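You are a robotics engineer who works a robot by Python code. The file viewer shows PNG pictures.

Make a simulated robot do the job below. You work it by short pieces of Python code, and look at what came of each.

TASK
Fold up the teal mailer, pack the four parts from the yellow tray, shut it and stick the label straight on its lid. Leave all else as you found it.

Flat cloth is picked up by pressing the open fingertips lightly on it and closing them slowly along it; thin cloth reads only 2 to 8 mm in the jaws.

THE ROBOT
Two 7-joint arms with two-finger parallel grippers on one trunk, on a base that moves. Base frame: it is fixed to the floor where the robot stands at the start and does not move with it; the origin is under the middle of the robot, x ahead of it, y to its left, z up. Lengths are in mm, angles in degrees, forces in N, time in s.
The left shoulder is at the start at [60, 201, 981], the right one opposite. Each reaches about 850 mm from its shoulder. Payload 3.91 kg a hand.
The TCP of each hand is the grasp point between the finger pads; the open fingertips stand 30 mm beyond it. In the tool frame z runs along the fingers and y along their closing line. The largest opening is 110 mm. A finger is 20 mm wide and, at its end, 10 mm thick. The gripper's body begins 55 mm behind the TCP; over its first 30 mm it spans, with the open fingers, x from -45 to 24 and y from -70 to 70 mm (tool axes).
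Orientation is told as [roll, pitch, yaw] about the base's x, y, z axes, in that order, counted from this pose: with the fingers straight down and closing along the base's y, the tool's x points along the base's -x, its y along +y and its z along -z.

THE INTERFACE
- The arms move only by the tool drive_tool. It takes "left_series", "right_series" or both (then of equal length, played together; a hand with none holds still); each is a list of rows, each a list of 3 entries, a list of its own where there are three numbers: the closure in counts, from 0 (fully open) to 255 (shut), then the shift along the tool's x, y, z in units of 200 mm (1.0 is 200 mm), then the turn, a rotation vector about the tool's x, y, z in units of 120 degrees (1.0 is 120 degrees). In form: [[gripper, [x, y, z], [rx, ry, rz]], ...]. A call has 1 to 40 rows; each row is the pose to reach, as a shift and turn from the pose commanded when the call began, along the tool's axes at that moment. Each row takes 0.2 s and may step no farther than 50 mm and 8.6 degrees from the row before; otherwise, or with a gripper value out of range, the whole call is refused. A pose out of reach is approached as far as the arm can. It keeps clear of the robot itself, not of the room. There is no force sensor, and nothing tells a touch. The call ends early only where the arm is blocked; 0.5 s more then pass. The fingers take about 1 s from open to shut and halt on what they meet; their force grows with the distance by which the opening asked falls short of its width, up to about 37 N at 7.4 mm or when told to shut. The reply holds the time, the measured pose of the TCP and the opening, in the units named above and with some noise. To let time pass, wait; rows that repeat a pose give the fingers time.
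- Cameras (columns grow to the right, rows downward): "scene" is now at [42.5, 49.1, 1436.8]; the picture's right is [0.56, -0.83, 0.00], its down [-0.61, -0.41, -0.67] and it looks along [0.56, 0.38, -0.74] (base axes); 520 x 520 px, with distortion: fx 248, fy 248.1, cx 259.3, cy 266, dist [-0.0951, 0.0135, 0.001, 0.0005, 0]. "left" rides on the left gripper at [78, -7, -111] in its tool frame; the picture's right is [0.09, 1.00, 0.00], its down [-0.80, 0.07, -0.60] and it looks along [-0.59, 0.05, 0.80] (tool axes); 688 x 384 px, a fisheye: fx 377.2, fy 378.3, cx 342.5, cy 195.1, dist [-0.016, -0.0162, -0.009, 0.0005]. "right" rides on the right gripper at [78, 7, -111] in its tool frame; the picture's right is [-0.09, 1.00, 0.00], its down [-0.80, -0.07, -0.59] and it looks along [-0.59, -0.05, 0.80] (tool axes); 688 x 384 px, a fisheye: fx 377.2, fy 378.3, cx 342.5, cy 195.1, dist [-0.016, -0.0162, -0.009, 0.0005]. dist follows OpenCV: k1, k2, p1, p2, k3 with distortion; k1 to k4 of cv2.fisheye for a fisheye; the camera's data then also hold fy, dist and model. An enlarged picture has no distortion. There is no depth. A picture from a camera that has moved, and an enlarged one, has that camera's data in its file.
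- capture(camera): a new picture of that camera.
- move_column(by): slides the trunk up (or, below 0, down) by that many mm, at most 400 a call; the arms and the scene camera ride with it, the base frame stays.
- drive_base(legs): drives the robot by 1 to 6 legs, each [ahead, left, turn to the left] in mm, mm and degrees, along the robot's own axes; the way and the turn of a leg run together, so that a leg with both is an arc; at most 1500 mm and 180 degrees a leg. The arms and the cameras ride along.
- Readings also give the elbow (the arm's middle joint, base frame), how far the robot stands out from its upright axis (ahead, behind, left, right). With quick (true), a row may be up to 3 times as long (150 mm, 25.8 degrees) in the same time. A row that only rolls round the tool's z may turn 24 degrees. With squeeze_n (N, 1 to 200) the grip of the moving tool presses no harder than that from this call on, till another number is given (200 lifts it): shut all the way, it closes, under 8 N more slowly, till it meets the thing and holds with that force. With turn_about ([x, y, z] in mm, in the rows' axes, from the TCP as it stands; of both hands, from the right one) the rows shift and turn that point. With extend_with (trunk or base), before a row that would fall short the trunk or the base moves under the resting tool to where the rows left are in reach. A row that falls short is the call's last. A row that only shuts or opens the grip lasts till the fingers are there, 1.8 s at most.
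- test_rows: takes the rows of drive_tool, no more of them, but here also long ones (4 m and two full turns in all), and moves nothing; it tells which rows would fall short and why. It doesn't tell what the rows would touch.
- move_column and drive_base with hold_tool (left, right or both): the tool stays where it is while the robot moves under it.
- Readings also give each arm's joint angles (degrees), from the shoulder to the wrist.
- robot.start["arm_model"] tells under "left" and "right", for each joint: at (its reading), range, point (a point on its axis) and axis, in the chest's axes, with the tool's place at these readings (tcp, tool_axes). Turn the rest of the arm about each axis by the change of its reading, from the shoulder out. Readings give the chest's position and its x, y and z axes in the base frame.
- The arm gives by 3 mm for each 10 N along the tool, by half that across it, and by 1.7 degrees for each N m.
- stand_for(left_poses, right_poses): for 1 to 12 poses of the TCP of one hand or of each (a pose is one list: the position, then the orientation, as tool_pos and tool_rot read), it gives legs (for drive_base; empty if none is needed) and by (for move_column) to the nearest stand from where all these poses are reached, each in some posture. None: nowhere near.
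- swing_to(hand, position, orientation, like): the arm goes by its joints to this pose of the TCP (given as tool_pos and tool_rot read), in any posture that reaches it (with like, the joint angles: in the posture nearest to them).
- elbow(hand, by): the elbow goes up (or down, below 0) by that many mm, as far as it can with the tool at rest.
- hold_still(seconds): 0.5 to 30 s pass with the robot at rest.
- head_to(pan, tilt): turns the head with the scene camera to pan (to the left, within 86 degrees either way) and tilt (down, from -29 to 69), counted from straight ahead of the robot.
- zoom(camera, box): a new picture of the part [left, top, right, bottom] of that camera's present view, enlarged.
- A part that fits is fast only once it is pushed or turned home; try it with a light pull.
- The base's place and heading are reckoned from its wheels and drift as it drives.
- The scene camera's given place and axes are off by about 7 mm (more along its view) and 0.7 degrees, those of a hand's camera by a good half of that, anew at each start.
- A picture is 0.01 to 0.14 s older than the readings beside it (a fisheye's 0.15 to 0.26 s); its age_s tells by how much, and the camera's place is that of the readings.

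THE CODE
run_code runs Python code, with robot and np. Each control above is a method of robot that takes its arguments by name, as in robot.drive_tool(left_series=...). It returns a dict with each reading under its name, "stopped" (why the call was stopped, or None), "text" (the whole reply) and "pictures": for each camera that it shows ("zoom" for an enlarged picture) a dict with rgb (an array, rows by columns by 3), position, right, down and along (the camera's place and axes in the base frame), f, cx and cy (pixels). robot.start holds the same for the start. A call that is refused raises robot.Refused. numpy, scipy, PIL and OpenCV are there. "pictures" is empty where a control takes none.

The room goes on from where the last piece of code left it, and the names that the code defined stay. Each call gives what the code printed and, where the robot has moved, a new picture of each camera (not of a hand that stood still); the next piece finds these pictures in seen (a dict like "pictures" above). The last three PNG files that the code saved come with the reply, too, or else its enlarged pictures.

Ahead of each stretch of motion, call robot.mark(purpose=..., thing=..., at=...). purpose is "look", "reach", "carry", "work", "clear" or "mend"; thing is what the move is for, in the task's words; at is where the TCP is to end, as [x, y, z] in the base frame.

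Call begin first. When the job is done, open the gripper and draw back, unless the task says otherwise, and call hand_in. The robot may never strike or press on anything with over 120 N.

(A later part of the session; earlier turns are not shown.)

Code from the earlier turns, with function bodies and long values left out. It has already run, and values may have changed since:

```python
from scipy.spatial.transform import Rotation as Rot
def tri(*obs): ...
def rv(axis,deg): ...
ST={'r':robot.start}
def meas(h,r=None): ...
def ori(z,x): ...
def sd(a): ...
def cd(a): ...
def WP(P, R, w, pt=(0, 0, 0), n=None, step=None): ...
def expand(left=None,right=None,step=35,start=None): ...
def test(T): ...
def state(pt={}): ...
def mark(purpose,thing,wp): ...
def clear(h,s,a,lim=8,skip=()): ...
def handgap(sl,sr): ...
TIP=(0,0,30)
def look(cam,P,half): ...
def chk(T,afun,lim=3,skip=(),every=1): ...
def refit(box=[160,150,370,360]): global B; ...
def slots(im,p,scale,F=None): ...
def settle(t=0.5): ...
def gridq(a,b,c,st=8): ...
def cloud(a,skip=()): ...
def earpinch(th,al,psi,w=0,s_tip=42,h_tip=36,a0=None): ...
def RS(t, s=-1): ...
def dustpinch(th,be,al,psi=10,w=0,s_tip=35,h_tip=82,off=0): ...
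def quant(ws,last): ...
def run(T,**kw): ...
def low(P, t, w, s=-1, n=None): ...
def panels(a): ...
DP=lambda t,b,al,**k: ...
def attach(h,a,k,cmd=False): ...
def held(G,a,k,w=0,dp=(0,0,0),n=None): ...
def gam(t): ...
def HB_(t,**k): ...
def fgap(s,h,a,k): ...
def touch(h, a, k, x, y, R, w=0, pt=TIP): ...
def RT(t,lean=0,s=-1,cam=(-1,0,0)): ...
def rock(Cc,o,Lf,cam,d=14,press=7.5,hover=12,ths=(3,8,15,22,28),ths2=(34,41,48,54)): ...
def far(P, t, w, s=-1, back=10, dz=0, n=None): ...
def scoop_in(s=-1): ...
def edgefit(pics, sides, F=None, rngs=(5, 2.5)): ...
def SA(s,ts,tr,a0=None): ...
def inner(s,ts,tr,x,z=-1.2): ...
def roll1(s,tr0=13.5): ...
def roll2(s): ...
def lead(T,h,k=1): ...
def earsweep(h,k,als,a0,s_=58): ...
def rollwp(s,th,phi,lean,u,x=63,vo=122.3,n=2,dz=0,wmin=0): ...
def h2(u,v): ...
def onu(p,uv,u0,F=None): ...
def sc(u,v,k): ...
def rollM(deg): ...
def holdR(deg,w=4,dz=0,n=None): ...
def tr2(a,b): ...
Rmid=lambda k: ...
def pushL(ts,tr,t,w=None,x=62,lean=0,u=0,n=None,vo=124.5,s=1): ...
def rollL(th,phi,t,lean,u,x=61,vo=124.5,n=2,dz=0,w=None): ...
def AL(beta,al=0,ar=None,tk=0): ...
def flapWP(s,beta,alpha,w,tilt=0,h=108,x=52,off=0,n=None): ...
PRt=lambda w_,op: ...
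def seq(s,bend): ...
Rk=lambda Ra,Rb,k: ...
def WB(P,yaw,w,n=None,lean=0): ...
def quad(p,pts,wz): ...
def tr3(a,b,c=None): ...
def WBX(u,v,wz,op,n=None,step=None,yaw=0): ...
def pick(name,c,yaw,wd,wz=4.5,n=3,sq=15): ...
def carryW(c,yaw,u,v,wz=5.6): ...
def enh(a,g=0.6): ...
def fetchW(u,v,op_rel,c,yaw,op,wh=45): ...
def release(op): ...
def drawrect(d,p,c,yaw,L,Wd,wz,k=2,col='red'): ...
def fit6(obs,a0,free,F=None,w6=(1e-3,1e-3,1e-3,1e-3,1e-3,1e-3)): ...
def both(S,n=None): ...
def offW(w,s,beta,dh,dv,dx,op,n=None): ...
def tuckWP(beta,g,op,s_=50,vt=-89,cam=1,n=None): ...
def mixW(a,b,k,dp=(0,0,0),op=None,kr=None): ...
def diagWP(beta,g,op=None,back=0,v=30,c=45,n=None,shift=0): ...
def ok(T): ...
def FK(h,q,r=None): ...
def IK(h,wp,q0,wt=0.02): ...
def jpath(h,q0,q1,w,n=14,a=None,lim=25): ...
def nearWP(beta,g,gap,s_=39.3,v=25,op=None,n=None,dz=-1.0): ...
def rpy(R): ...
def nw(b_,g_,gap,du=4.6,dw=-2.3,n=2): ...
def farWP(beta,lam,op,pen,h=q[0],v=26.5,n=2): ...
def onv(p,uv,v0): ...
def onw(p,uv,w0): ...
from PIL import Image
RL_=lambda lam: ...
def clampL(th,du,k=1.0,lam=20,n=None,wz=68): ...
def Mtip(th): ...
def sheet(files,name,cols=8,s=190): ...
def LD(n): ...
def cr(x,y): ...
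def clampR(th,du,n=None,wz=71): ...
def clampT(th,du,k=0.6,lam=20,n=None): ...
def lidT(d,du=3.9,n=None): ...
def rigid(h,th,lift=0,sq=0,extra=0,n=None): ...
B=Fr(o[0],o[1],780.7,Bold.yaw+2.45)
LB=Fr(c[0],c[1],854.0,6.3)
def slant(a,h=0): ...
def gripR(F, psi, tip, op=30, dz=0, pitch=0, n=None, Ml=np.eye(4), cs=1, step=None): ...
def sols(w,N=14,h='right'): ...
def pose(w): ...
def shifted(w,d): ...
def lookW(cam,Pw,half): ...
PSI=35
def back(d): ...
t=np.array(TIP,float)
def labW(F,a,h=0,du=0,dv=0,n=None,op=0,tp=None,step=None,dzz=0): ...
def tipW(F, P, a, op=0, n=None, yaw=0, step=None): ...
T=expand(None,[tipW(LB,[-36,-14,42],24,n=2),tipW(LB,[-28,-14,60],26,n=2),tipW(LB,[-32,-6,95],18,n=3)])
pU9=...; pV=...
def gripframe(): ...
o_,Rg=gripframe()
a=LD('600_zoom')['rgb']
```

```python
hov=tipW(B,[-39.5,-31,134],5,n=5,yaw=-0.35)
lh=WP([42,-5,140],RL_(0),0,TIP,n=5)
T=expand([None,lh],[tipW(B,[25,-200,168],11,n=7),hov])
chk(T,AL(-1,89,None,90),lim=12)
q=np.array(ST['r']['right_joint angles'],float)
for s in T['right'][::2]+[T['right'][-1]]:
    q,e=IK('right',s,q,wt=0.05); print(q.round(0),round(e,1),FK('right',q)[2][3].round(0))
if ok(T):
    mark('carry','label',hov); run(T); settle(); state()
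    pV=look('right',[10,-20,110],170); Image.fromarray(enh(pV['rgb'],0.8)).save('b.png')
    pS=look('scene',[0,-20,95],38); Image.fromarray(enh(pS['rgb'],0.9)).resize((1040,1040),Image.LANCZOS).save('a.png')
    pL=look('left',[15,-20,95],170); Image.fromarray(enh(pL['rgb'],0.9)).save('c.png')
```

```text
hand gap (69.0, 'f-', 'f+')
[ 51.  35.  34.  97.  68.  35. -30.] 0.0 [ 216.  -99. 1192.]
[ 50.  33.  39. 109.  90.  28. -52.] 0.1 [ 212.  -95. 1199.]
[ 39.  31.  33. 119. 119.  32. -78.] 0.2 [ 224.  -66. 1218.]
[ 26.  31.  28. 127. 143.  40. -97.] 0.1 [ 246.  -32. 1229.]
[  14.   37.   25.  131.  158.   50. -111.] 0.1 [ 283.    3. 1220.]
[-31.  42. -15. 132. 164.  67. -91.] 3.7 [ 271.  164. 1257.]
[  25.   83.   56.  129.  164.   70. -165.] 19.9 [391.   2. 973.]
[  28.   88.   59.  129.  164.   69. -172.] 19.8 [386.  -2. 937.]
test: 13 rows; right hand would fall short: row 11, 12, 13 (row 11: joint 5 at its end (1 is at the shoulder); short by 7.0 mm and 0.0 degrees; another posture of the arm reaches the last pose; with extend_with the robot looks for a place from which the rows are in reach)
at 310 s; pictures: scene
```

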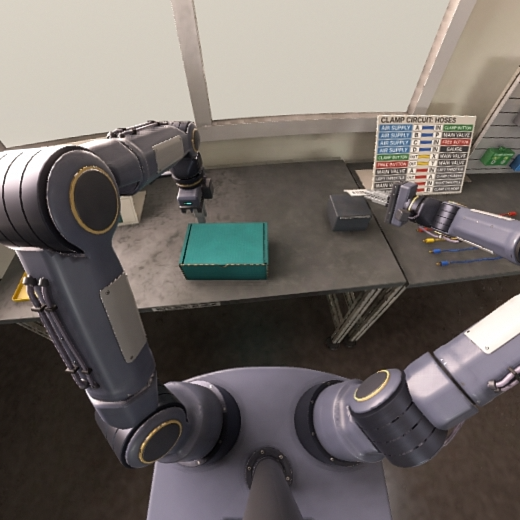

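```python
q0=np.array(ST['r']['right_joint angles'],float)
R0g=ori([cd(PSI)*cd(2),sd(PSI)*cd(2),-sd(2)],[-sd(PSI),cd(PSI),0])
LPTS=np.array([[-12.6,49,-2],[-12.6,-27,0],[100,49.5,-30],[100,-27,-30]])
def showpath(q0,q1,n=10):
    for k in np.linspace(0,1,n+1):
        p,R,pts=FK('right',q0+(q1-q0)*k); tp=p+R@t; Rg=R@R0g.T; L=np.array([B.l(tp+Rg@a) for a in LPTS])
        print('%.1f'%k,'tip',B.l(tp).round(0),'far L',L[2].round(0),'far R',L[3].round(0),'rot',np.degrees(Rot.from_matrix(B.R.T@Rg).as_rotvec()).round(0),clear('right',dict(p=p,R=R,w=0),AL(-1,89,None,90),15))
hov2=tipW(B,[-35,-45,150],5,n=5,yaw=-0.35)
for seed in ([30,85,64,128,0,-65,2],[25,65,48,130,-8,-62,28],[15,48,30,131,-15,-60,55]):
    q1,e=IK('right',hov2,np.array(seed,float),wt=0.02); print(q1.round(0),e,FK('right',q1)[2][3].round(0)); showpath(q0,q1)
```

```text
[ 28.  83.  68. 131.   0. -68.   2.] 0.0010697579048444953 [383. -16. 964.]
0.0 tip [ 112. -416.  171.] far L [ 196. -363.  111.] far R [ 199. -440.  112.] rot [-0. 18.  2.] []
0.1 tip [ 109. -365.  117.] far L [ 184. -313.   47.] far R [ 190. -389.   50.] rot [-3. 24.  4.] []
0.2 tip [  99. -315.   75.] far L [ 168. -265.   -3.] far R [ 176. -340.    4.] rot [-7. 28.  5.] []
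0.3 tip [  85. -266.   45.] far L [ 150. -219.  -38.] far R [ 162. -293.  -26.] rot [-11.  29.   6.] []
0.4 tip [  70. -220.   27.] far L [ 134. -175.  -57.] far R [ 148. -249.  -42.] rot [-14.  29.   7.] []
0.5 tip [  54. -177.   22.] far L [ 121. -134.  -62.] far R [ 135. -207.  -43.] rot [-16.  27.   7.] [('f-', 'table', 13.0)]
0.6 tip [  38. -138.   29.] far L [110. -94. -51.] far R [ 123. -167.  -31.] rot [-17.  23.   7.] [('f+', 'ebR', 5.7), ('f+', 'dR', 12.1), ('f+', 'oR', 3.3), ('f+', 'iR', 9.9), ('f-', 'ebR', 9.0), ('f-', 'oR', 6.7), ('f-', 'iR', 13.2)]
0.7 tip [  22. -102.   47.] far L [100. -58. -26.] far R [ 111. -131.   -7.] rot [-16.  19.   6.] [('f+', 'lid', 10.3), ('f+', 'efR', 2.6), ('f+', 'ebR', -5.2), ('f+', 'dR', -6.0), ('f+', 'oR', -3.9), ('f+', 'rR', 12.4), ('f+', 'iR', -5.5), ('f-', 'efR', -1.3), ('f-', 'ebR', -6.2), ('f-', 'dR', -6.4), ('f-', 'oR', -5.9), ('f-', 'iR', -6.2), ('F+', 'lid', 1.0), ('F+', 'efR', -4.1), ('F+', 'ebR', -1.7), ('F+', 'dR', -4.0), ('F+', 'oR', -8.1), ('F+', 'rR', -2.3), ('F+', 'iR', -5.6), ('F-', 'lid', 14.3), ('F-', 'efR', -5.4), ('F-', 'ebR', 0.3), ('F-', 'dR', -1.1), ('F-', 'oR', -7.6), ('F-', 'rR', 10.7), ('F-', 'iR', -2.7), ('rail', 'efR', 14.0), ('rail', 'oR', 10.4), ('rail', 'rR', 10.4)]
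0.8 tip [  4. -74.  74.] far L [ 89. -27.  11.] far R [  97. -101.   27.] rot [-13.  14.   5.] [('f+', 'lid', -6.0), ('f+', 'dR', 12.9), ('f-', 'lid', -5.2), ('f-', 'dR', 9.6), ('f-', 'rR', 13.9), ('f-', 'iR', 12.7), ('F+', 'lid', 3.3), ('F+', 'dR', 9.5), ('F+', 'oR', 12.0), ('F+', 'rR', 8.7), ('F+', 'iR', 8.7), ('F-', 'f', 10.3), ('F-', 'lid', -8.5), ('F-', 'efR', 1.8), ('F-', 'dR', -3.5), ('F-', 'oR', -1.6), ('F-', 'rR', -4.2), ('F-', 'iR', -4.2), ('rail', 'f', -6.7), ('rail', 'lid', -1.3), ('rail', 'tuck', 3.4), ('rail', 'efR', -6.0), ('rail', 'dR', 3.7), ('rail', 'oR', -8.7), ('rail', 'rR', -6.5), ('rail', 'iR', -2.6), ('body', 'f', 10.3), ('body', 'efR', 11.0), ('body', 'oR', 7.6), ('body', 'rR', 10.5), ('body', 'iR', 14.4)]
0.9 tip [-15. -54. 110.] far L [77. -5. 59.] far R [ 81. -81.  68.] rot [-7.  9.  2.] [('rail', 'f', 1.7), ('rail', 'lid', 6.7), ('rail', 'tuck', 10.0), ('rail', 'efR', 2.2), ('rail', 'dR', 12.1), ('rail', 'oR', -0.9), ('rail', 'rR', 2.2), ('rail', 'iR', 6.0)]
1.0 tip [-35. -45. 150.] far L [ 62.   4. 111.] far R [ 62. -73. 111.] rot [ 0.  5. -0.] []
[ 17.  65.  52. 131.  -1. -68.  27.] 0.003466740363258333 [ 378.   12. 1086.]
0.0 tip [ 112. -416.  171.] far L [ 196. -363.  111.] far R [ 199. -440.  112.] rot [-0. 18.  2.] []
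0.1 tip [ 109. -371.  124.] far L [ 184. -321.   52.] far R [ 189. -397.   56.] rot [-4. 25.  2.] []
0.2 tip [ 101. -328.   86.] far L [ 170. -282.    5.] far R [ 175. -358.   14.] rot [-7. 30.  2.] []
0.3 tip [  91. -287.   58.] far L [ 156. -247.  -28.] far R [ 162. -322.  -15.] rot [-11.  32.   2.] []
0.4 tip [  79. -249.   41.] far L [ 144. -214.  -48.] far R [ 151. -288.  -29.] rot [-15.  32.   1.] []
0.5 tip [  67. -211.   35.] far L [ 135. -180.  -53.] far R [ 141. -253.  -31.] rot [-17.  30.  -0.] []
0.6 tip [  55. -174.   40.] far L [ 128. -144.  -44.] far R [ 133. -217.  -20.] rot [-18.  26.  -1.] []
0.7 tip [  39. -137.   55.] far L [ 120. -106.  -22.] far R [ 123. -179.    1.] rot [-17.  21.  -1.] [('f+', 'ebR', 4.7), ('f+', 'dR', 11.5), ('f+', 'oR', 2.8), ('f+', 'rR', 14.7), ('f+', 'iR', 8.8), ('f-', 'ebR', 7.6), ('f-', 'dR', 14.3), ('f-', 'oR', 5.5), ('f-', 'iR', 11.8), ('F+', 'oR', 14.1), ('F+', 'rR', 14.1)]
0.8 tip [  20. -101.   79.] far L [108. -66.  13.] far R [ 108. -140.   31.] rot [-14.  16.  -2.] [('f+', 'lid', -2.6), ('f+', 'ebR', 8.9), ('f+', 'dR', -0.7), ('f+', 'oR', 3.6), ('f+', 'rR', -0.3), ('f+', 'iR', -0.3), ('f-', 'lid', -6.4), ('f-', 'efR', 12.7), ('f-', 'ebR', 2.9), ('f-', 'dR', -6.3), ('f-', 'oR', -3.9), ('f-', 'rR', -6.3), ('f-', 'iR', -6.4), ('F+', 'lid', 8.7), ('F+', 'dR', 8.8), ('F+', 'oR', 6.9), ('F+', 'rR', 6.6), ('F+', 'iR', 6.5), ('F-', 'lid', -3.0), ('F-', 'efR', 5.0), ('F-', 'dR', -3.0), ('F-', 'oR', -5.6), ('F-', 'rR', -6.0), ('F-', 'iR', -5.4), ('rail', 'f', 14.2), ('rail', 'efR', 11.0), ('rail', 'oR', 8.0), ('rail', 'rR', 7.9), ('rail', 'iR', 14.2)]
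0.9 tip [ -5. -70. 112.] far L [ 89. -28.  58.] far R [  88. -104.   69.] rot [-8. 10. -1.] [('rail', 'f', 4.9), ('rail', 'lid', 9.6), ('rail', 'tuck', 12.5), ('rail', 'efR', 5.4), ('rail', 'oR', 2.3), ('rail', 'rR', 5.5), ('rail', 'iR', 9.0)]
1.0 tip [-35. -45. 150.] far L [ 62.   4. 111.] far R [ 62. -73. 111.] rot [ 0.  5. -0.] []
[  2.  52.  33. 131.  -2. -68.  49.] 0.006284932396167962 [ 349.   68. 1174.]
0.0 tip [ 112. -416.  171.] far L [ 196. -363.  111.] far R [ 199. -440.  112.] rot [-0. 18.  2.] []
0.1 tip [ 109. -372.  126.] far L [ 184. -324.   52.] far R [ 187. -400.   57.] rot [-4. 26.  2.] []
0.2 tip [ 102. -333.   90.] far L [ 169. -291.    6.] far R [ 172. -367.   16.] rot [-8. 32.  0.] []
0.3 tip [  93. -298.   64.] far L [ 156. -264.  -26.] far R [ 159. -339.  -11.] rot [-12.  35.  -2.] []
0.4 tip [  83. -265.   48.] far L [ 147. -239.  -44.] far R [ 149. -312.  -23.] rot [-16.  35.  -4.] []
0.5 tip [  74. -232.   43.] far L [ 142. -212.  -48.] far R [ 141. -284.  -23.] rot [-18.  33.  -6.] []
0.6 tip [  64. -197.   49.] far L [ 139. -179.  -38.] far R [ 136. -251.  -11.] rot [-19.  28.  -7.] []
0.7 tip [  50. -159.   63.] far L [ 133. -139.  -15.] far R [ 128. -212.   10.] rot [-18.  23.  -8.] []
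0.8 tip [  30. -120.   86.] far L [121. -94.  19.] far R [ 115. -167.   39.] rot [-14.  16.  -7.] [('f+', 'lid', 3.4), ('f+', 'ebR', 7.8), ('f+', 'dR', 3.4), ('f+', 'oR', 2.2), ('f+', 'rR', 1.7), ('f+', 'iR', 1.7), ('f-', 'lid', -1.3), ('f-', 'ebR', -0.2), ('f-', 'dR', -1.5), ('f-', 'oR', -5.8), ('f-', 'rR', -5.8), ('f-', 'iR', -4.0), ('F+', 'oR', 13.2), ('F+', 'rR', 13.2), ('F+', 'iR', 14.9), ('F-', 'lid', 12.7), ('F-', 'dR', 12.6), ('F-', 'oR', 2.9), ('F-', 'rR', 2.8), ('F-', 'iR', 9.1)]
0.9 tip [  2. -80. 116.] far L [ 98. -44.  62.] far R [  93. -120.   73.] rot [-8. 10. -4.] [('rail', 'f', 5.7), ('rail', 'lid', 10.1), ('rail', 'tuck', 12.8), ('rail', 'efR', 6.3), ('rail', 'oR', 3.2), ('rail', 'rR', 6.6), ('rail', 'iR', 9.7)]
1.0 tip [-35. -45. 150.] far L [ 62.   4. 111.] far R [ 62. -73. 111.] rot [ 0.  5. -0.] []
at 310 s; pictures: none, as the robot has not moved
```

```python
def viaW(P,rot,n):
    R=B.R@Rot.from_rotvec(np.radians(rot)).as_matrix()@R0g; return dict(p=B.w(P)-R@t,R=R,w=0,pt=t,n=n,step=None)
def simq(S,q,verbose=False):
    mx=0; em=0
    for s in S:
        qn,e=IK('right',s,q,wt=0.05); mx=max(mx,np.abs(qn-q).max()); em=max(em,e); q=qn
        if verbose: print(q.round(0),round(e,1),'tip',B.l(s['p']+s['R']@t).round(0),'low corner',min(B.l(s['p']+s['R']@t+s['R']@R0g.T@a)[2] for a in LPTS).round(0))
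    return q,mx,em
hov=tipW(B,[-39.5,-31,134],5,n=5,yaw=-0.35)
res=[]
for k in (0.6,0.8,1.0,1.2):
  for vv in (-260,-300):
    v1=viaW([75,vv,200],np.array([-14*k,18+12*k,2]),4); v2=viaW([15,-140,185],np.array([-8*k,10+6*k,0]),5)
    T=expand(None,[v1,v2,hov]); q,mx,em=simq(T['right'],q0); print(k,vv,q.round(0),round(mx),round(em,1))
```

```text
0.6 -260 [ 26.  86.  64. 130.  -3. -70.   4.] 23 0.2
0.6 -300 [  23.   79.   53.  129.  164.   70. -160.] 104 20.1
0.8 -260 [  23.   79.   53.  129.  164.   70. -159.] 108 20.1
0.8 -300 [  23.   79.   53.  129.  164.   70. -159.] 108 20.1
1.0 -260 [ 20.  76.  57. 130.  -3. -71.  17.] 20 0.1
1.0 -300 [ 22.  78.  59. 130.  -3. -71.  13.] 20 0.2
1.2 -260 [ 16.  71.  52. 130.  -3. -71.  24.] 17 0.1
1.2 -300 [  22.   78.   52.  129.  164.   70. -159.] 113 20.1
at 310 s; pictures: none, as the robot has not moved
```

```python
for k,vv in((1.0,-270),(1.1,-255),(0.7,-250)):
    v1=viaW([75,vv,205],np.array([-14*k,18+12*k,2]),4); v2=viaW([15,-140,190],np.array([-8*k,10+6*k,0]),4)
    T=expand([None,None,lh],[v1,v2,hov]); print(k,vv); simq(T['right'],q0,True); test(T)
```

```text
1.0 -270
[ 46.  32.  30.  94.  60.  35. -19.] 0.0 tip [ 105. -387.  176.] low corner 110.0
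[ 41.  29.  29.  97.  58.  31. -14.] 0.0 tip [  98. -357.  183.] low corner 112.0
[ 35.  25.  26. 100.  54.  27.  -7.] 0.0 tip [  90. -328.  190.] low corner 114.0
[ 27.  23.  22. 101.  48.  24.   2.] 0.1 tip [  83. -299.  198.] low corner 116.0
[ 16.  20.  16. 102.  40.  22.  15.] 0.1 tip [  75. -270.  205.] low corner 119.0
[ 22.  21.  26. 108.  47.  14.   6.] 0.1 tip [  63. -244.  202.] low corner 120.0
[ 35.  25.  46. 113.  48.   2.   2.] 0.2 tip [  51. -218.  199.] low corner 122.0
[ 41.  32.  59. 118.  41. -10.   5.] 0.1 tip [  39. -192.  196.] low corner 123.0
[ 41.  38.  65. 122.  34. -21.   8.] 0.0 tip [  27. -166.  193.] low corner 125.0
[ 39.  44.  67. 125.  29. -31.  11.] 0.0 tip [  15. -140.  190.] low corner 127.0
[ 36.  50.  67. 128.  22. -40.  13.] 0.0 tip [   4. -118.  179.] low corner 121.0
[ 32.  57.  65. 129.  16. -49.  15.] 0.0 tip [ -7. -96. 168.] low corner 114.0
[ 28.  63.  63. 131.  10. -57.  16.] 0.0 tip [-18. -75. 156.] low corner 108.0
[ 24.  70.  60. 131.   3. -64.  16.] 0.0 tip [-29. -53. 145.] low corner 102.0
[ 20.  76.  57. 130.  -3. -71.  17.] 0.0 tip [-40. -31. 134.] low corner 95.0
test: 15 rows; every row is in reach
1.1 -255
[ 45.  32.  30.  94.  60.  34. -19.] 0.0 tip [ 105. -384.  176.] low corner 110.0
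[ 40.  28.  28.  98.  57.  30. -13.] 0.0 tip [  98. -351.  183.] low corner 111.0
[ 32.  25.  25. 100.  53.  26.  -5.] 0.0 tip [  90. -319.  190.] low corner 113.0
[ 22.  22.  19. 101.  45.  23.   7.] 0.1 tip [  83. -287.  198.] low corner 114.0
[ 10.  21.  11. 101.  35.  22.  21.] 0.1 tip [  75. -255.  205.] low corner 117.0
[ 18.  21.  25. 108.  43.  11.  12.] 0.1 tip [  60. -226.  201.] low corner 118.0
[  5.  20.  13. 114. 101.  12. -43.] 0.8 tip [  45. -198.  198.] low corner 120.0
[-13.  20.  -4. 120. 134.  20. -71.] 0.3 tip [  30. -169.  194.] low corner 123.0
[-23.  23. -10. 125. 152.  29. -85.] 0.1 tip [  15. -140.  190.] low corner 126.0
[-27.  27. -11. 127. 160.  38. -91.] 0.0 tip [   4. -118.  179.] low corner 119.0
[-36.  33. -18. 129. 164.  48. -89.] 0.1 tip [ -7. -96. 168.] low corner 113.0
[-63.  50. -48. 130. 164.  62. -66.] 1.0 tip [-18. -75. 156.] low corner 107.0
[-75.  65. -61. 130. 164.  69. -47.] 12.9 tip [-29. -53. 145.] low corner 101.0
[  22.   78.   52.  129.  164.   70. -159.] 20.1 tip [-40. -31. 134.] low corner 95.0
test: 14 rows; every row is in reach
0.7 -250
[ 47.  33.  31.  94.  62.  35. -21.] 0.0 tip [ 106. -388.  174.] low corner 112.0
[ 44.  31.  31.  98.  62.  31. -20.] 0.0 tip [ 100. -360.  181.] low corner 114.0
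[ 41.  28.  32. 101.  62.  27. -18.] 0.0 tip [  94. -333.  187.] low corner 117.0
[ 37.  26.  31. 103.  61.  23. -14.] 0.0 tip [  88. -305.  193.] low corner 120.0
[ 31.  24.  30. 105.  59.  19.  -9.] 0.0 tip [  81. -278.  199.] low corner 123.0
[ 24.  22.  26. 106.  56.  16.  -2.] 0.1 tip [  75. -250.  205.] low corner 126.0
[ 41.  29.  52. 112.  54.   1.  -6.] 0.2 tip [  60. -222.  201.] low corner 127.0
[ 47.  38.  67. 117.  44. -13.  -2.] 0.1 tip [  45. -195.  198.] low corner 129.0
[ 46.  46.  72. 122.  35. -25.   1.] 0.0 tip [  30. -167.  194.] low corner 130.0
[ 43.  52.  73. 126.  28. -36.   4.] 0.0 tip [  15. -140.  190.] low corner 132.0
[ 39.  58.  72. 128.  21. -44.   6.] 0.0 tip [   4. -118.  179.] low corner 124.0
[ 35.  64.  70. 130.  15. -52.   8.] 0.0 tip [ -7. -96. 168.] low corner 117.0
[ 31.  70.  67. 131.   9. -58.   9.] 0.0 tip [-18. -75. 156.] low corner 110.0
[ 27.  76.  64. 131.   3. -65.   9.] 0.0 tip [-29. -53. 145.] low corner 103.0
[ 23.  81.  61. 130.  -3. -70.  10.] 0.0 tip [-40. -31. 134.] low corner 95.0
test: 15 rows; every row is in reach
at 310 s; pictures: scene
```

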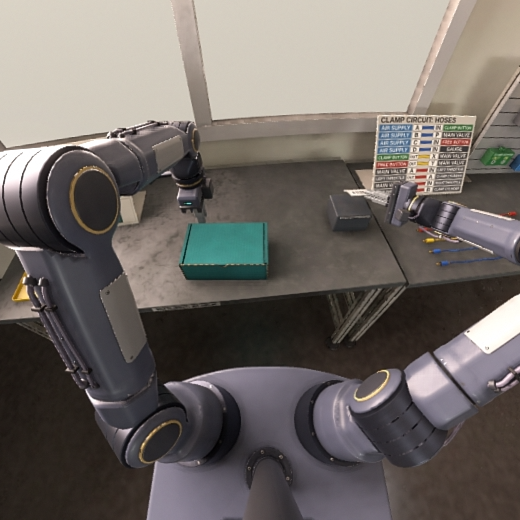

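```python
hov=tipW(B,[-39.5,-31,138],5,n=6,yaw=-0.35)
k=1.0; v1=viaW([75,-268,205],np.array([-14*k,18+12*k,2]),4); v2=viaW([15,-140,192],np.array([-8*k,10+6*k,0]),5)
T=expand([None,None,lh],[v1,v2,hov])
print('gap',min(handgap(a,b) for a,b in zip(T['left'],T['right'])))
if ok(T):
    mark('carry','label',hov); run(T); settle(); state()
    pV=look('right',[10,-20,110],170); Image.fromarray(enh(pV['rgb'],0.8)).save('b.png')
    pS=look('scene',[0,-20,95],38); Image.fromarray(enh(pS['rgb'],0.9)).resize((1040,1040),Image.LANCZOS).save('a.png')
    pL=look('left',[15,-20,95],170); Image.fromarray(enh(pL['rgb'],0.9)).save('c.png')
```

```text
gap (67.3, 'F-', 'f+')
test: 16 rows; every row is in reach
t 314.8 stopped None chest z 982.2
  left pt [ 42.2  -5.  139.9] err [ 0.2 -0.2 -0.1] rot err [ 0.3 -0.1 -0.1] w 0.0 q [-33.  46. -30.  70.   1.  73. -81.]
  right pt [-37.9 -30.2 138.7] err [1.5 0.9 0.7] rot err [-0.1  0.  -0.2] w 0.2 q [ 23.  80.  62. 130.  -2. -71.  10.]
at 315 s; pictures: scene, right, left, b.png, a.png, c.png
```

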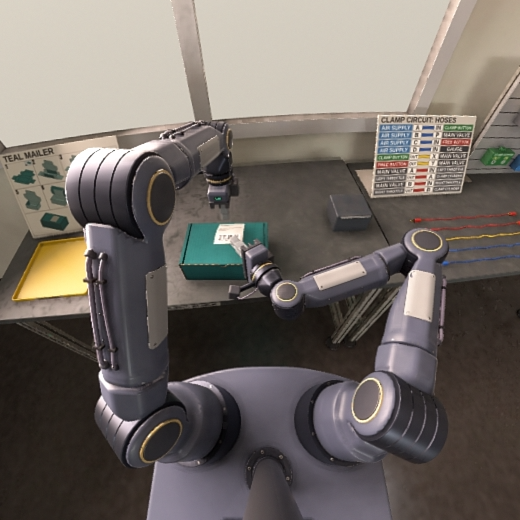

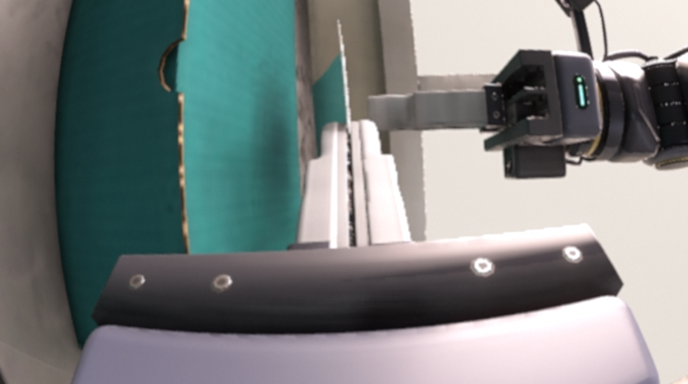

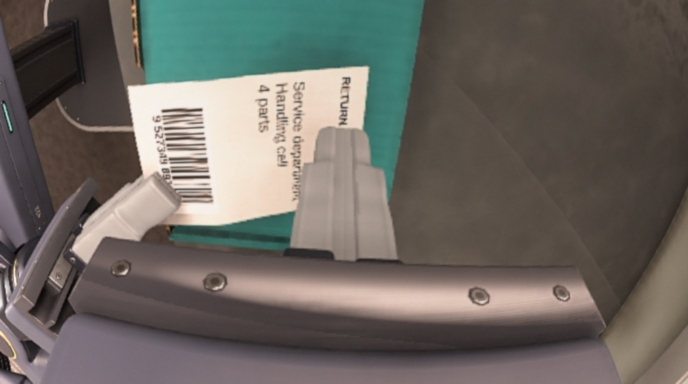

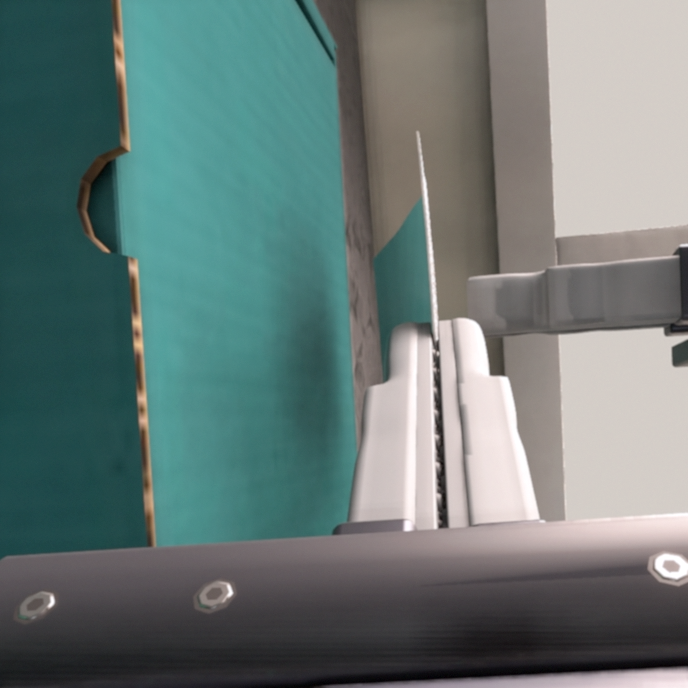

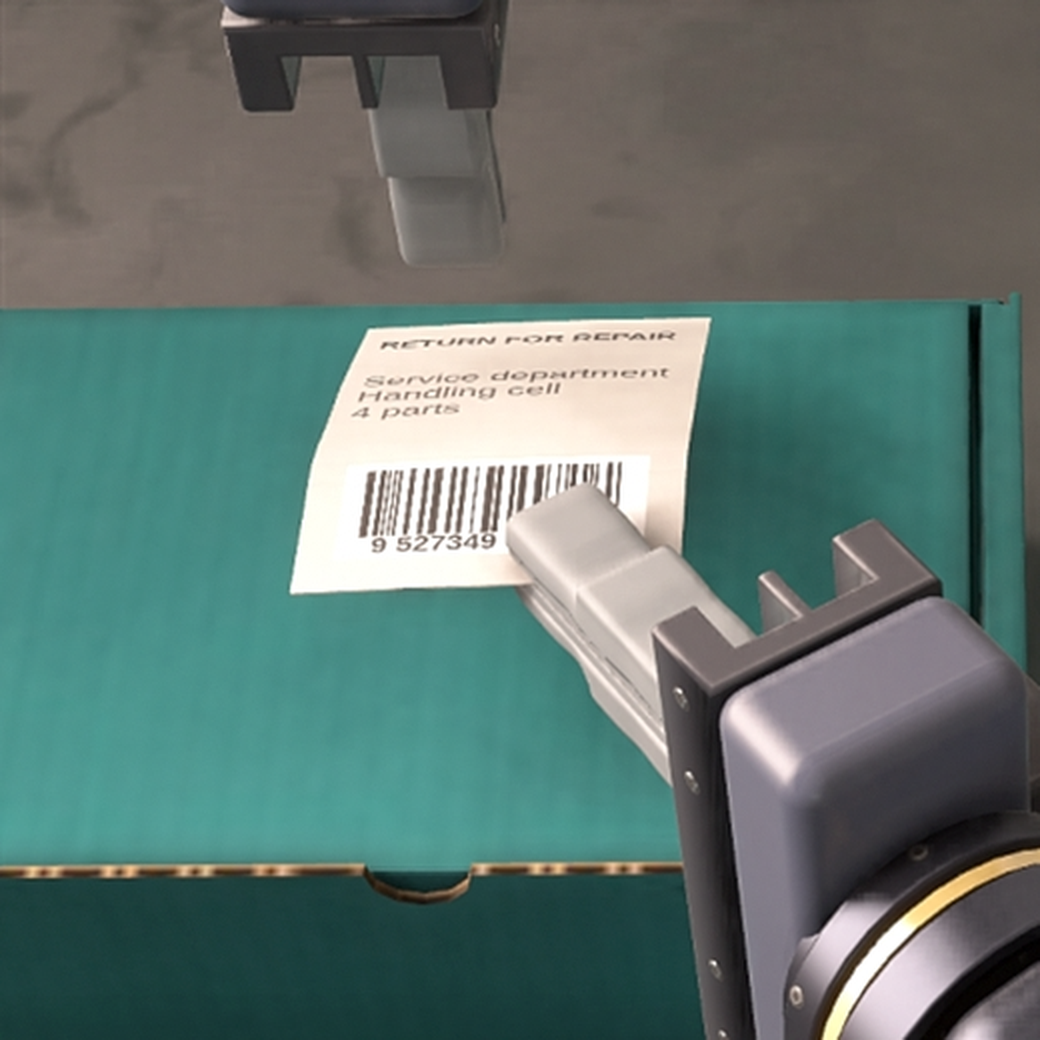

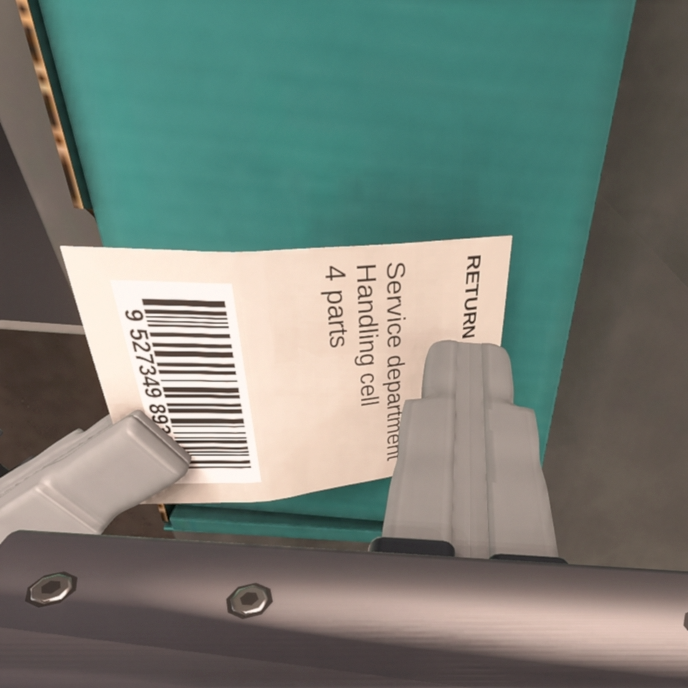

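```python
NLx,r1=tri((pS,*h2(291,594)),(pV,417,131),(pL,61,246)); FLx,r2=tri((pS,*h2(369,328)),(pV,374,261),(pL,512,236))
print('near left',B.l(NLx),np.round(r1,1)); print('far left',B.l(FLx),np.round(r2,1))
for nm,obs in [('NL s+r',[(pS,*h2(291,594)),(pV,417,131)]),('FL s+r',[(pS,*h2(369,328)),(pV,374,261)]),('NL s+l',[(pS,*h2(291,594)),(pL,61,246)]),('FL s+l',[(pS,*h2(369,328)),(pL,512,236)])]: print(nm,B.l(tri(*obs)[0]))
wfl=B.l(FLx)[2]
for dw in (0,1,2,3): print('far right if',dw,'higher',onw(pS,h2(711,317),wfl+dw),'far left',onw(pS,h2(369,328),wfl))
print('scene back edge',onw(pS,h2(0,310),83),onw(pS,h2(968,303),83),'front',onw(pS,h2(0,866),82.4),onw(pS,h2(680,860),82.4),'rim',onw(pS,h2(1021,293),84),onw(pS,h2(1026,660),84),'notch',onw(pS,h2(365,864),82.4),onw(pS,h2(471,863),82.4))
print('left back edge',onw(pL,(636,0),83),onw(pL,(545,455),83),'front',onw(pL,(33,0),82.4),onw(pL,(86,209),82.4),'rim',onw(pL,(164,530),84),onw(pL,(381,538),84))
print('right front',onw(pV,(120,0),82.4),onw(pV,(157,545),82.4),'notch',onw(pV,(130,151),82.4),onw(pV,(137,258),82.4))
```

```text
near left [-53.8  19.1 139.2] [0.1 0.2 0.1]
far left [ 52.5  19.5 103. ] [0.5 1.  0.5]
NL s+r [-54.   19.  139.4]
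FL s+r [ 52.2  19.2 103.2]
NL s+l [-53.9  19.1 139.1]
FL s+l [ 52.3  20.  102.9]
far right if 0 higher [ 54.8 -55.4 103. ] far left [ 52.3  20.  103. ]
far right if 1 higher [ 53.8 -55.6 104. ] far left [ 52.3  20.  103. ]
far right if 2 higher [ 52.8 -55.7 105. ] far left [ 52.3  20.  103. ]
far right if 3 higher [ 51.8 -55.8 106. ] far left [ 52.3  20.  103. ]
scene back edge [ 78.4 111.   83. ] [  78.2 -112.1   83. ] front [-78.   85.7  82.4] [-77.4 -53.2  82.4] rim [  80.2 -124.3   84. ] [ -27.3 -124.1   84. ] notch [-78.   11.   82.4] [-77.9 -10.6  82.4]
left back edge [78.5 76.9 83. ] [ 78.7 -70.1  83. ] front [-77.8  63.2  82.4] [-78.6  10.7  82.4] rim [ -81.1 -124.3   84. ] [  13.5 -120.8   84. ]
right front [-75.8  42.4  82.4] [-75.1 -70.4  82.4] notch [-75.7  12.   82.4] [-75.7 -10.   82.4]
at 315 s; pictures: none, as the robot has not moved
```

```python
YW=-0.45
R_=[tipW(B,[-34.5,-32.6,122],5,n=2,yaw=YW),tipW(B,[-34.5,-32.6,117],5,n=1,yaw=YW),tipW(B,[-37.6,-32.6,109],6,n=1,yaw=YW),tipW(B,[-40.3,-32.6,100.5],8,n=2,yaw=YW)]
l1=WP([44,-20,104],RL_(-1),0,TIP,n=1)
T=expand(None,R_); TL=expand([dict(l1,n=len(T['right']))],None); T['left']=TL['left']
chk(T,AL(-1,89,None,90),lim=5)
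if ok(T):
    mark('carry','label',T['right'][-1]); run(T); settle(); state()
    pV=look('right',[10,-20,90],170); Image.fromarray(enh(pV['rgb'],0.8)).save('b.png')
    pS=look('scene',[0,-20,85],38); Image.fromarray(enh(pS['rgb'],0.9)).resize((1040,1040),Image.LANCZOS).save('a.png')
    pL=look('left',[10,-20,88],190); Image.fromarray(enh(pL['rgb'],0.9)).save('c.png')
```

```text
hand gap (63.4, 'f-', 'f+')
test: 6 rows; every row is in reach
t 317.0 stopped None chest z 982.2
  left pt [ 44.6 -18.6 103.1] err [ 0.4  1.2 -0.9] rot err [ 0.3 -0.2 -0.1] w 0.0 q [-32.  50. -29.  70.   2.  69. -80.]
  right pt [-37.8 -30.6 100.8] err [2.4 2.1 0.3] rot err [-0.   0.  -0.1] w 0.2 q [ 24.  83.  58. 129.  -5. -70.  12.]
at 317 s; pictures: scene, right, left, b.png, a.png, c.png
```

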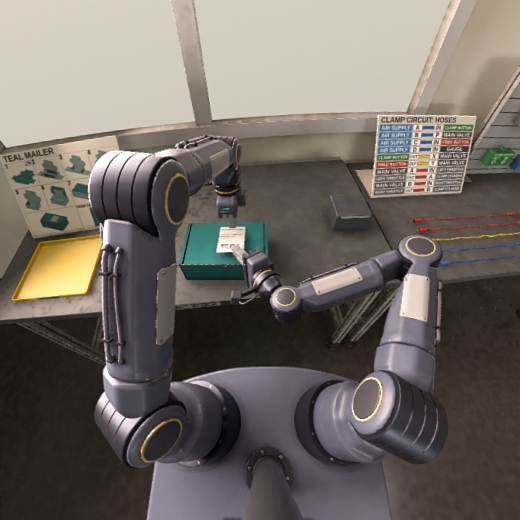

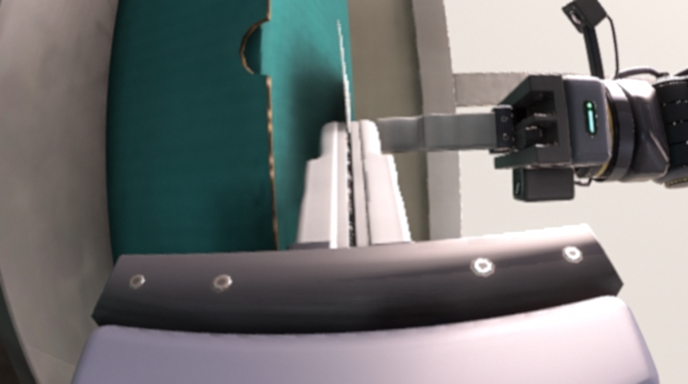

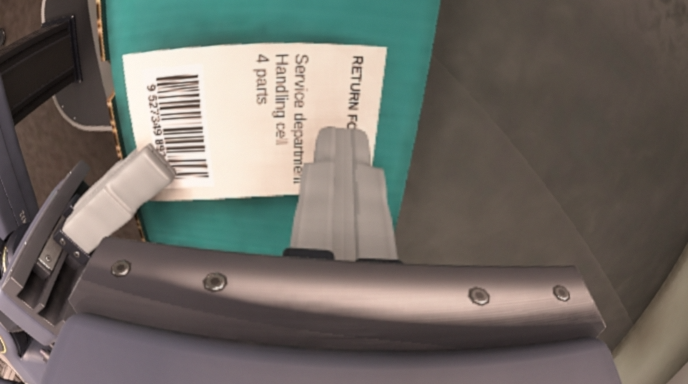

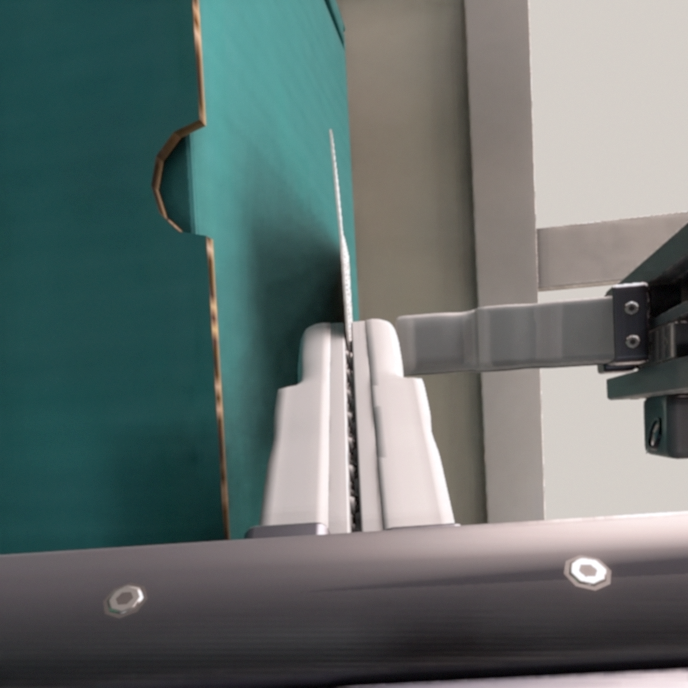

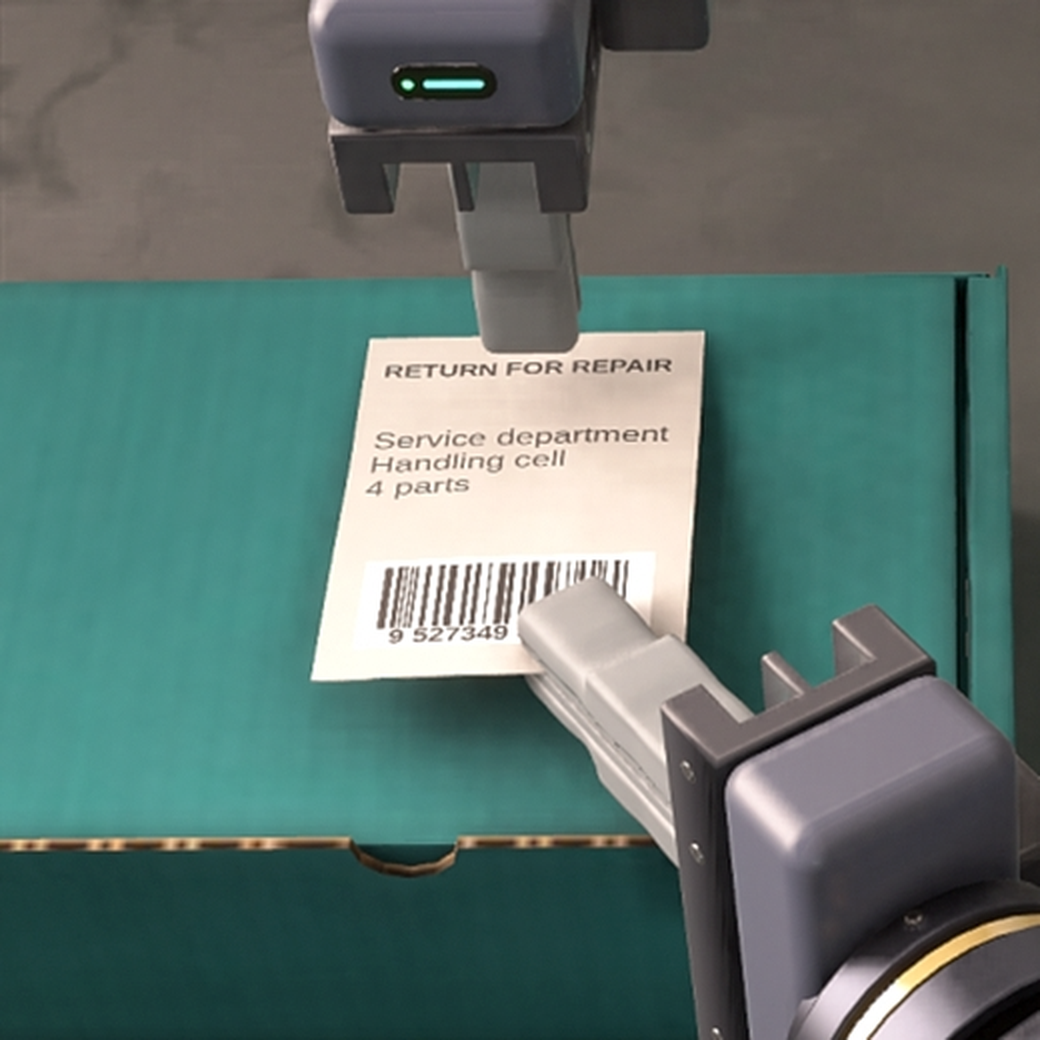

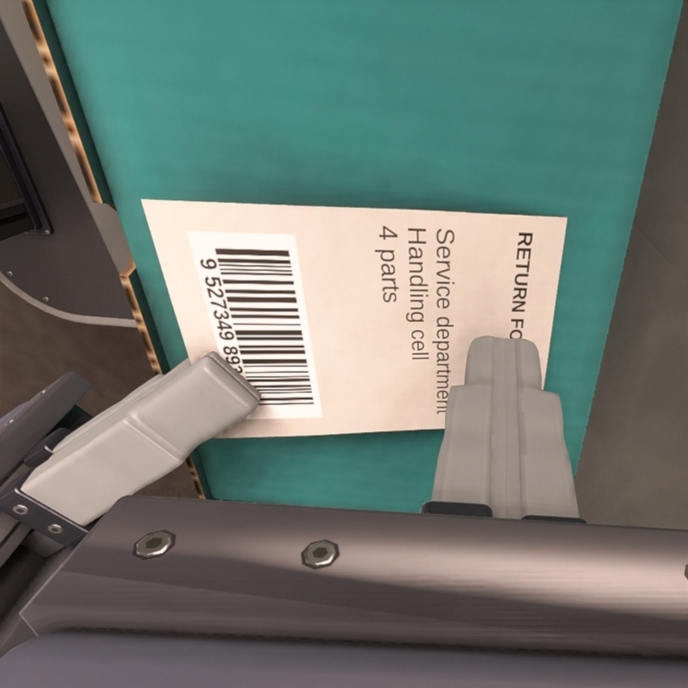

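```python
NLx,r1=tri((pS,*h2(311,680)),(pV,330,129),(pL,140,198)); FLx,r2=tri((pS,*h2(370,339)),(pL,567,217))
print('near left',B.l(NLx),np.round(r1,1)); print('far left',B.l(FLx),np.round(r2,1))
print('far edge (scene)',onw(pS,h2(370,339),83.3),onw(pS,h2(705,331),83.3))
print('far edge (left)',onw(pL,(567,217),83.3),onw(pL,(545,385),83.3))
print('back edge scene',onw(pS,h2(0,283),83),onw(pS,h2(954,275),83),' left cam',onw(pL,(683,0),83),onw(pL,(576,472),83))
print('rim',onw(pS,h2(1007,266),84),onw(pS,h2(1013,700),84))
```

```text
near left [-53.8  17.7 102.7] [0.9 1.  0.6]
far left [57.6 19.5 85.7] [0.4 0.4]
far edge (scene) [59.6 20.4 83.3] [ 61.3 -55.6  83.3]
far edge (left) [58.1 18.6 83.3] [ 59.4 -39.1  83.3]
back edge scene [ 78.4 107.9  83. ] [  78.5 -112.    83. ]  left cam [77.8 69.7 83. ] [ 77.5 -78.9  83. ]
rim [  80.2 -124.2   84. ] [ -45. -124.   84.]
at 317 s; pictures: none, as the robot has not moved
```

```python
YW=-1.45
ra=tipW(B,[-41.6,-33.0,100.2],8,n=2,yaw=YW)
la=WP([45,-20,92],RL_(-1),0,TIP,n=2); lb=WP([45,-20,80.4],RL_(-1),0,TIP,n=3)
T=expand([la,lb],[ra,None])
if ok(T):
    mark('work','label',T['left'][-1]); run(T); state()
    pS=look('scene',[0,-20,85],38)
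    rb=tipW(B,[-42.5,-33.6,101.5],8,op=8,n=2,yaw=YW); rc=tipW(B,[-68,-52,102],9,op=8,n=3,yaw=YW)
    T=expand(None,[rb,rc]); chk(T,AL(-1,89,None,90),lim=3)
    if ok(T):
        mark('clear','label',T['right'][-1]); run(T); settle(); state()
    pV=look('right',[0,-20,90],150); Image.fromarray(enh(pV['rgb'],0.8)).save('b.png')
    pS=look('scene',[0,-20,85],38); Image.fromarray(enh(pS['rgb'],0.9)).resize((1040,1040),Image.LANCZOS).save('a.png')
    pL=look('left',[10,-20,85],190); Image.fromarray(enh(pL['rgb'],0.9)).save('c.png')
```

```text
test: 5 rows; every row is in reach
t 318.2 stopped None chest z 982.3
  left pt [ 45.8 -20.2  83.3] err [ 0.7 -0.4  2.9] rot err [ 0.2 -0.1 -0.2] w 0.0 q [-31.  51. -28.  71.   2.  66. -80.]
  right pt [-39.9 -32.2  99.9] err [ 1.7  0.8 -0.2] rot err [0.1 0.3 0. ] w 0.2 q [ 24.  84.  58. 129.  -5. -71.  12.]
test: 5 rows; every row is in reach
t 320.5 stopped None chest z 982.2
  left pt [ 45.8 -20.1  83.3] err [ 0.7 -0.3  2.9] rot err [ 0.2 -0.1 -0.2] w 0.0 q [-31.  51. -28.  71.   2.  66. -80.]
  right pt [-67.  -50.1 102.4] err [1.  1.8 0.3] rot err [ 0.2 -0.1  0.1] w 8.2 q [ 26.  83.  57. 136.  -5. -75.  12.]
at 320 s; pictures: scene, right, left, b.png, a.png, c.png
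```

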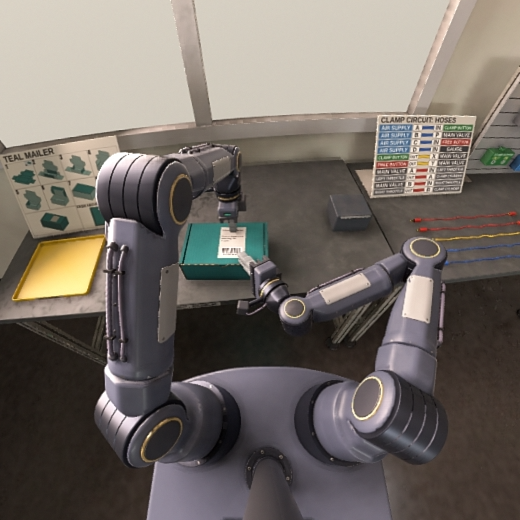

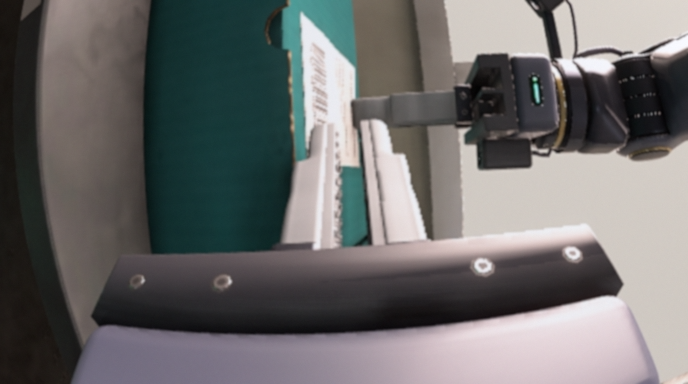

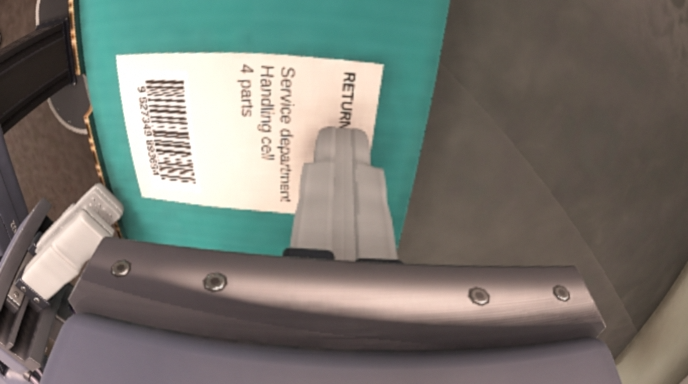

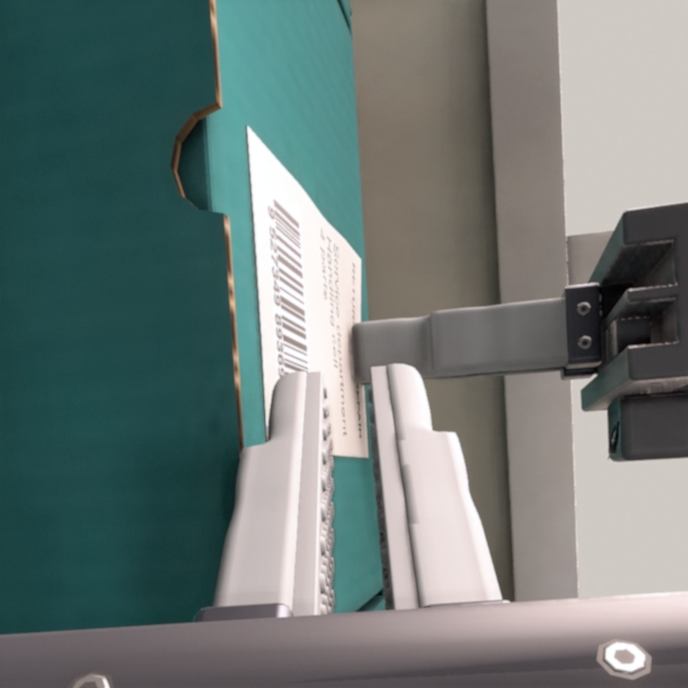

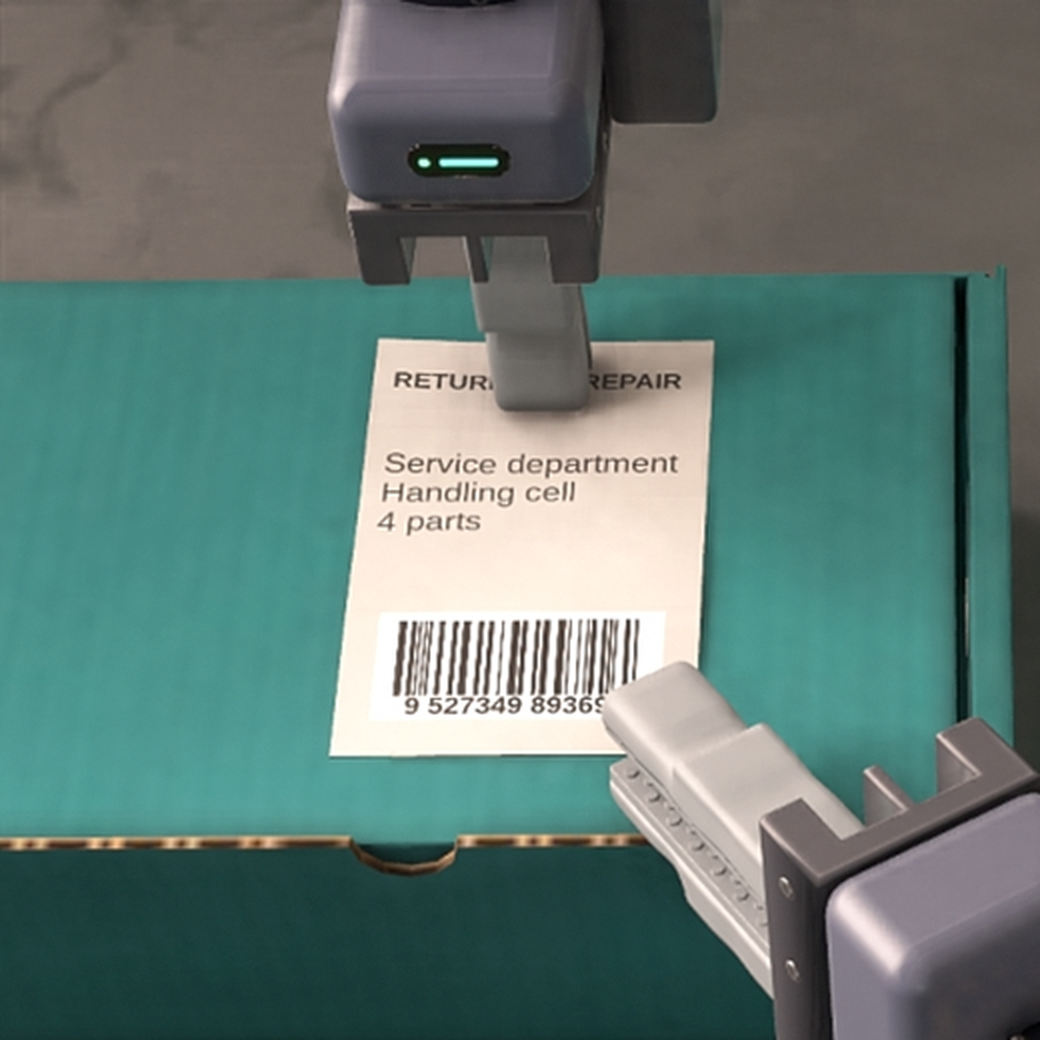

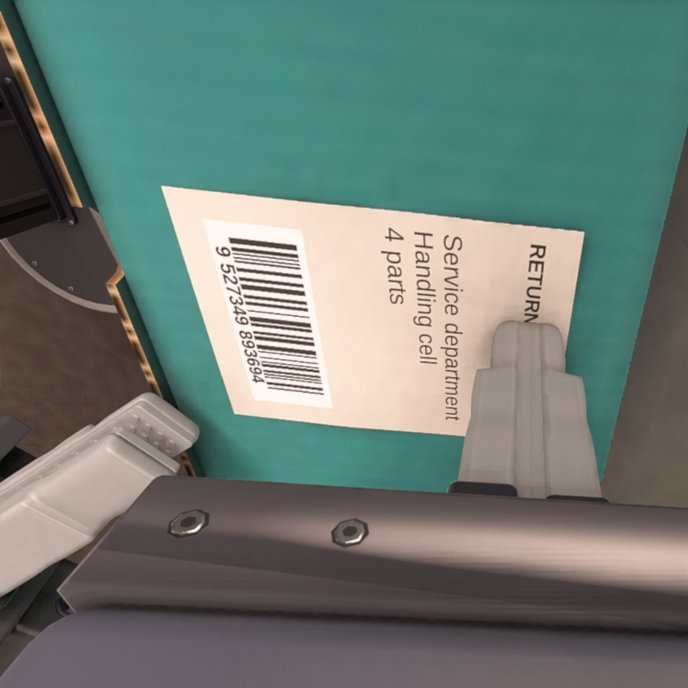

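```python
def onlid(p,uv,off=0.5):
    P=onw(p,uv,82)
    for _ in range(3): P=onw(p,uv,83.3+off-(78.5-P[0])*0.022)
    return P
ang=lambda a,b: np.degrees(np.arctan2(*(b-a)[1::-1]))
S_={k:onlid(pS,h2(*uv)) for k,uv in dict(FL=(378,339),FR=(714,341),NL=(330,755),NM=(610,754),RM=(700,660)).items()}
L_={k:onlid(pL,uv) for k,uv in dict(FL=(584,232),NL=(162,185),NR=(234,414),RM=(465,436)).items()}
print(S_); print(L_)
print('scene: left edge',ang(S_['NL'],S_['FL']),'right edge',ang(S_['RM'],S_['FR']),'far',ang(S_['FR'],S_['FL'])-90,'near',ang(S_['NM'],S_['NL'])-90)
print('left cam: left edge',ang(L_['NL'],L_['FL']),'right',ang(L_['NR'],L_['RM']),'near',ang(L_['NR'],L_['NL'])-90,'lid back edge',ang(onw(pL,(603,480),83),onw(pL,(687,130),83))-90,'front wall',ang(onw(pL,(190,455),82.4),onw(pL,(3,10),82.4))-90)
```

```text
{'FL': array([59.5, 18.5, 83.4]), 'FR': array([ 58. , -57.9,  83.3]), 'NL': array([-56.2,  17.8,  80.8]), 'NM': array([-56.3, -40.5,  80.8]), 'RM': array([-32.1, -58.3,  81.4])}
{'FL': array([57. , 16.6, 83.3]), 'NL': array([-55.8,  18. ,  80.8]), 'NR': array([-56.5, -57.7,  80.8]), 'RM': array([ 25.5, -58.3,  82.6])}
scene: left edge 0.3380086660648801 right edge 0.2255272412255282 far -1.0608227947334683 near -0.132455153469607
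left cam: left edge -0.7312239344782333 right -0.4157327252884416 near -0.5269707489837288 lid back edge -0.016179487361355882 front wall 0.2166551425783041
at 320 s; pictures: none, as the robot has not moved
```

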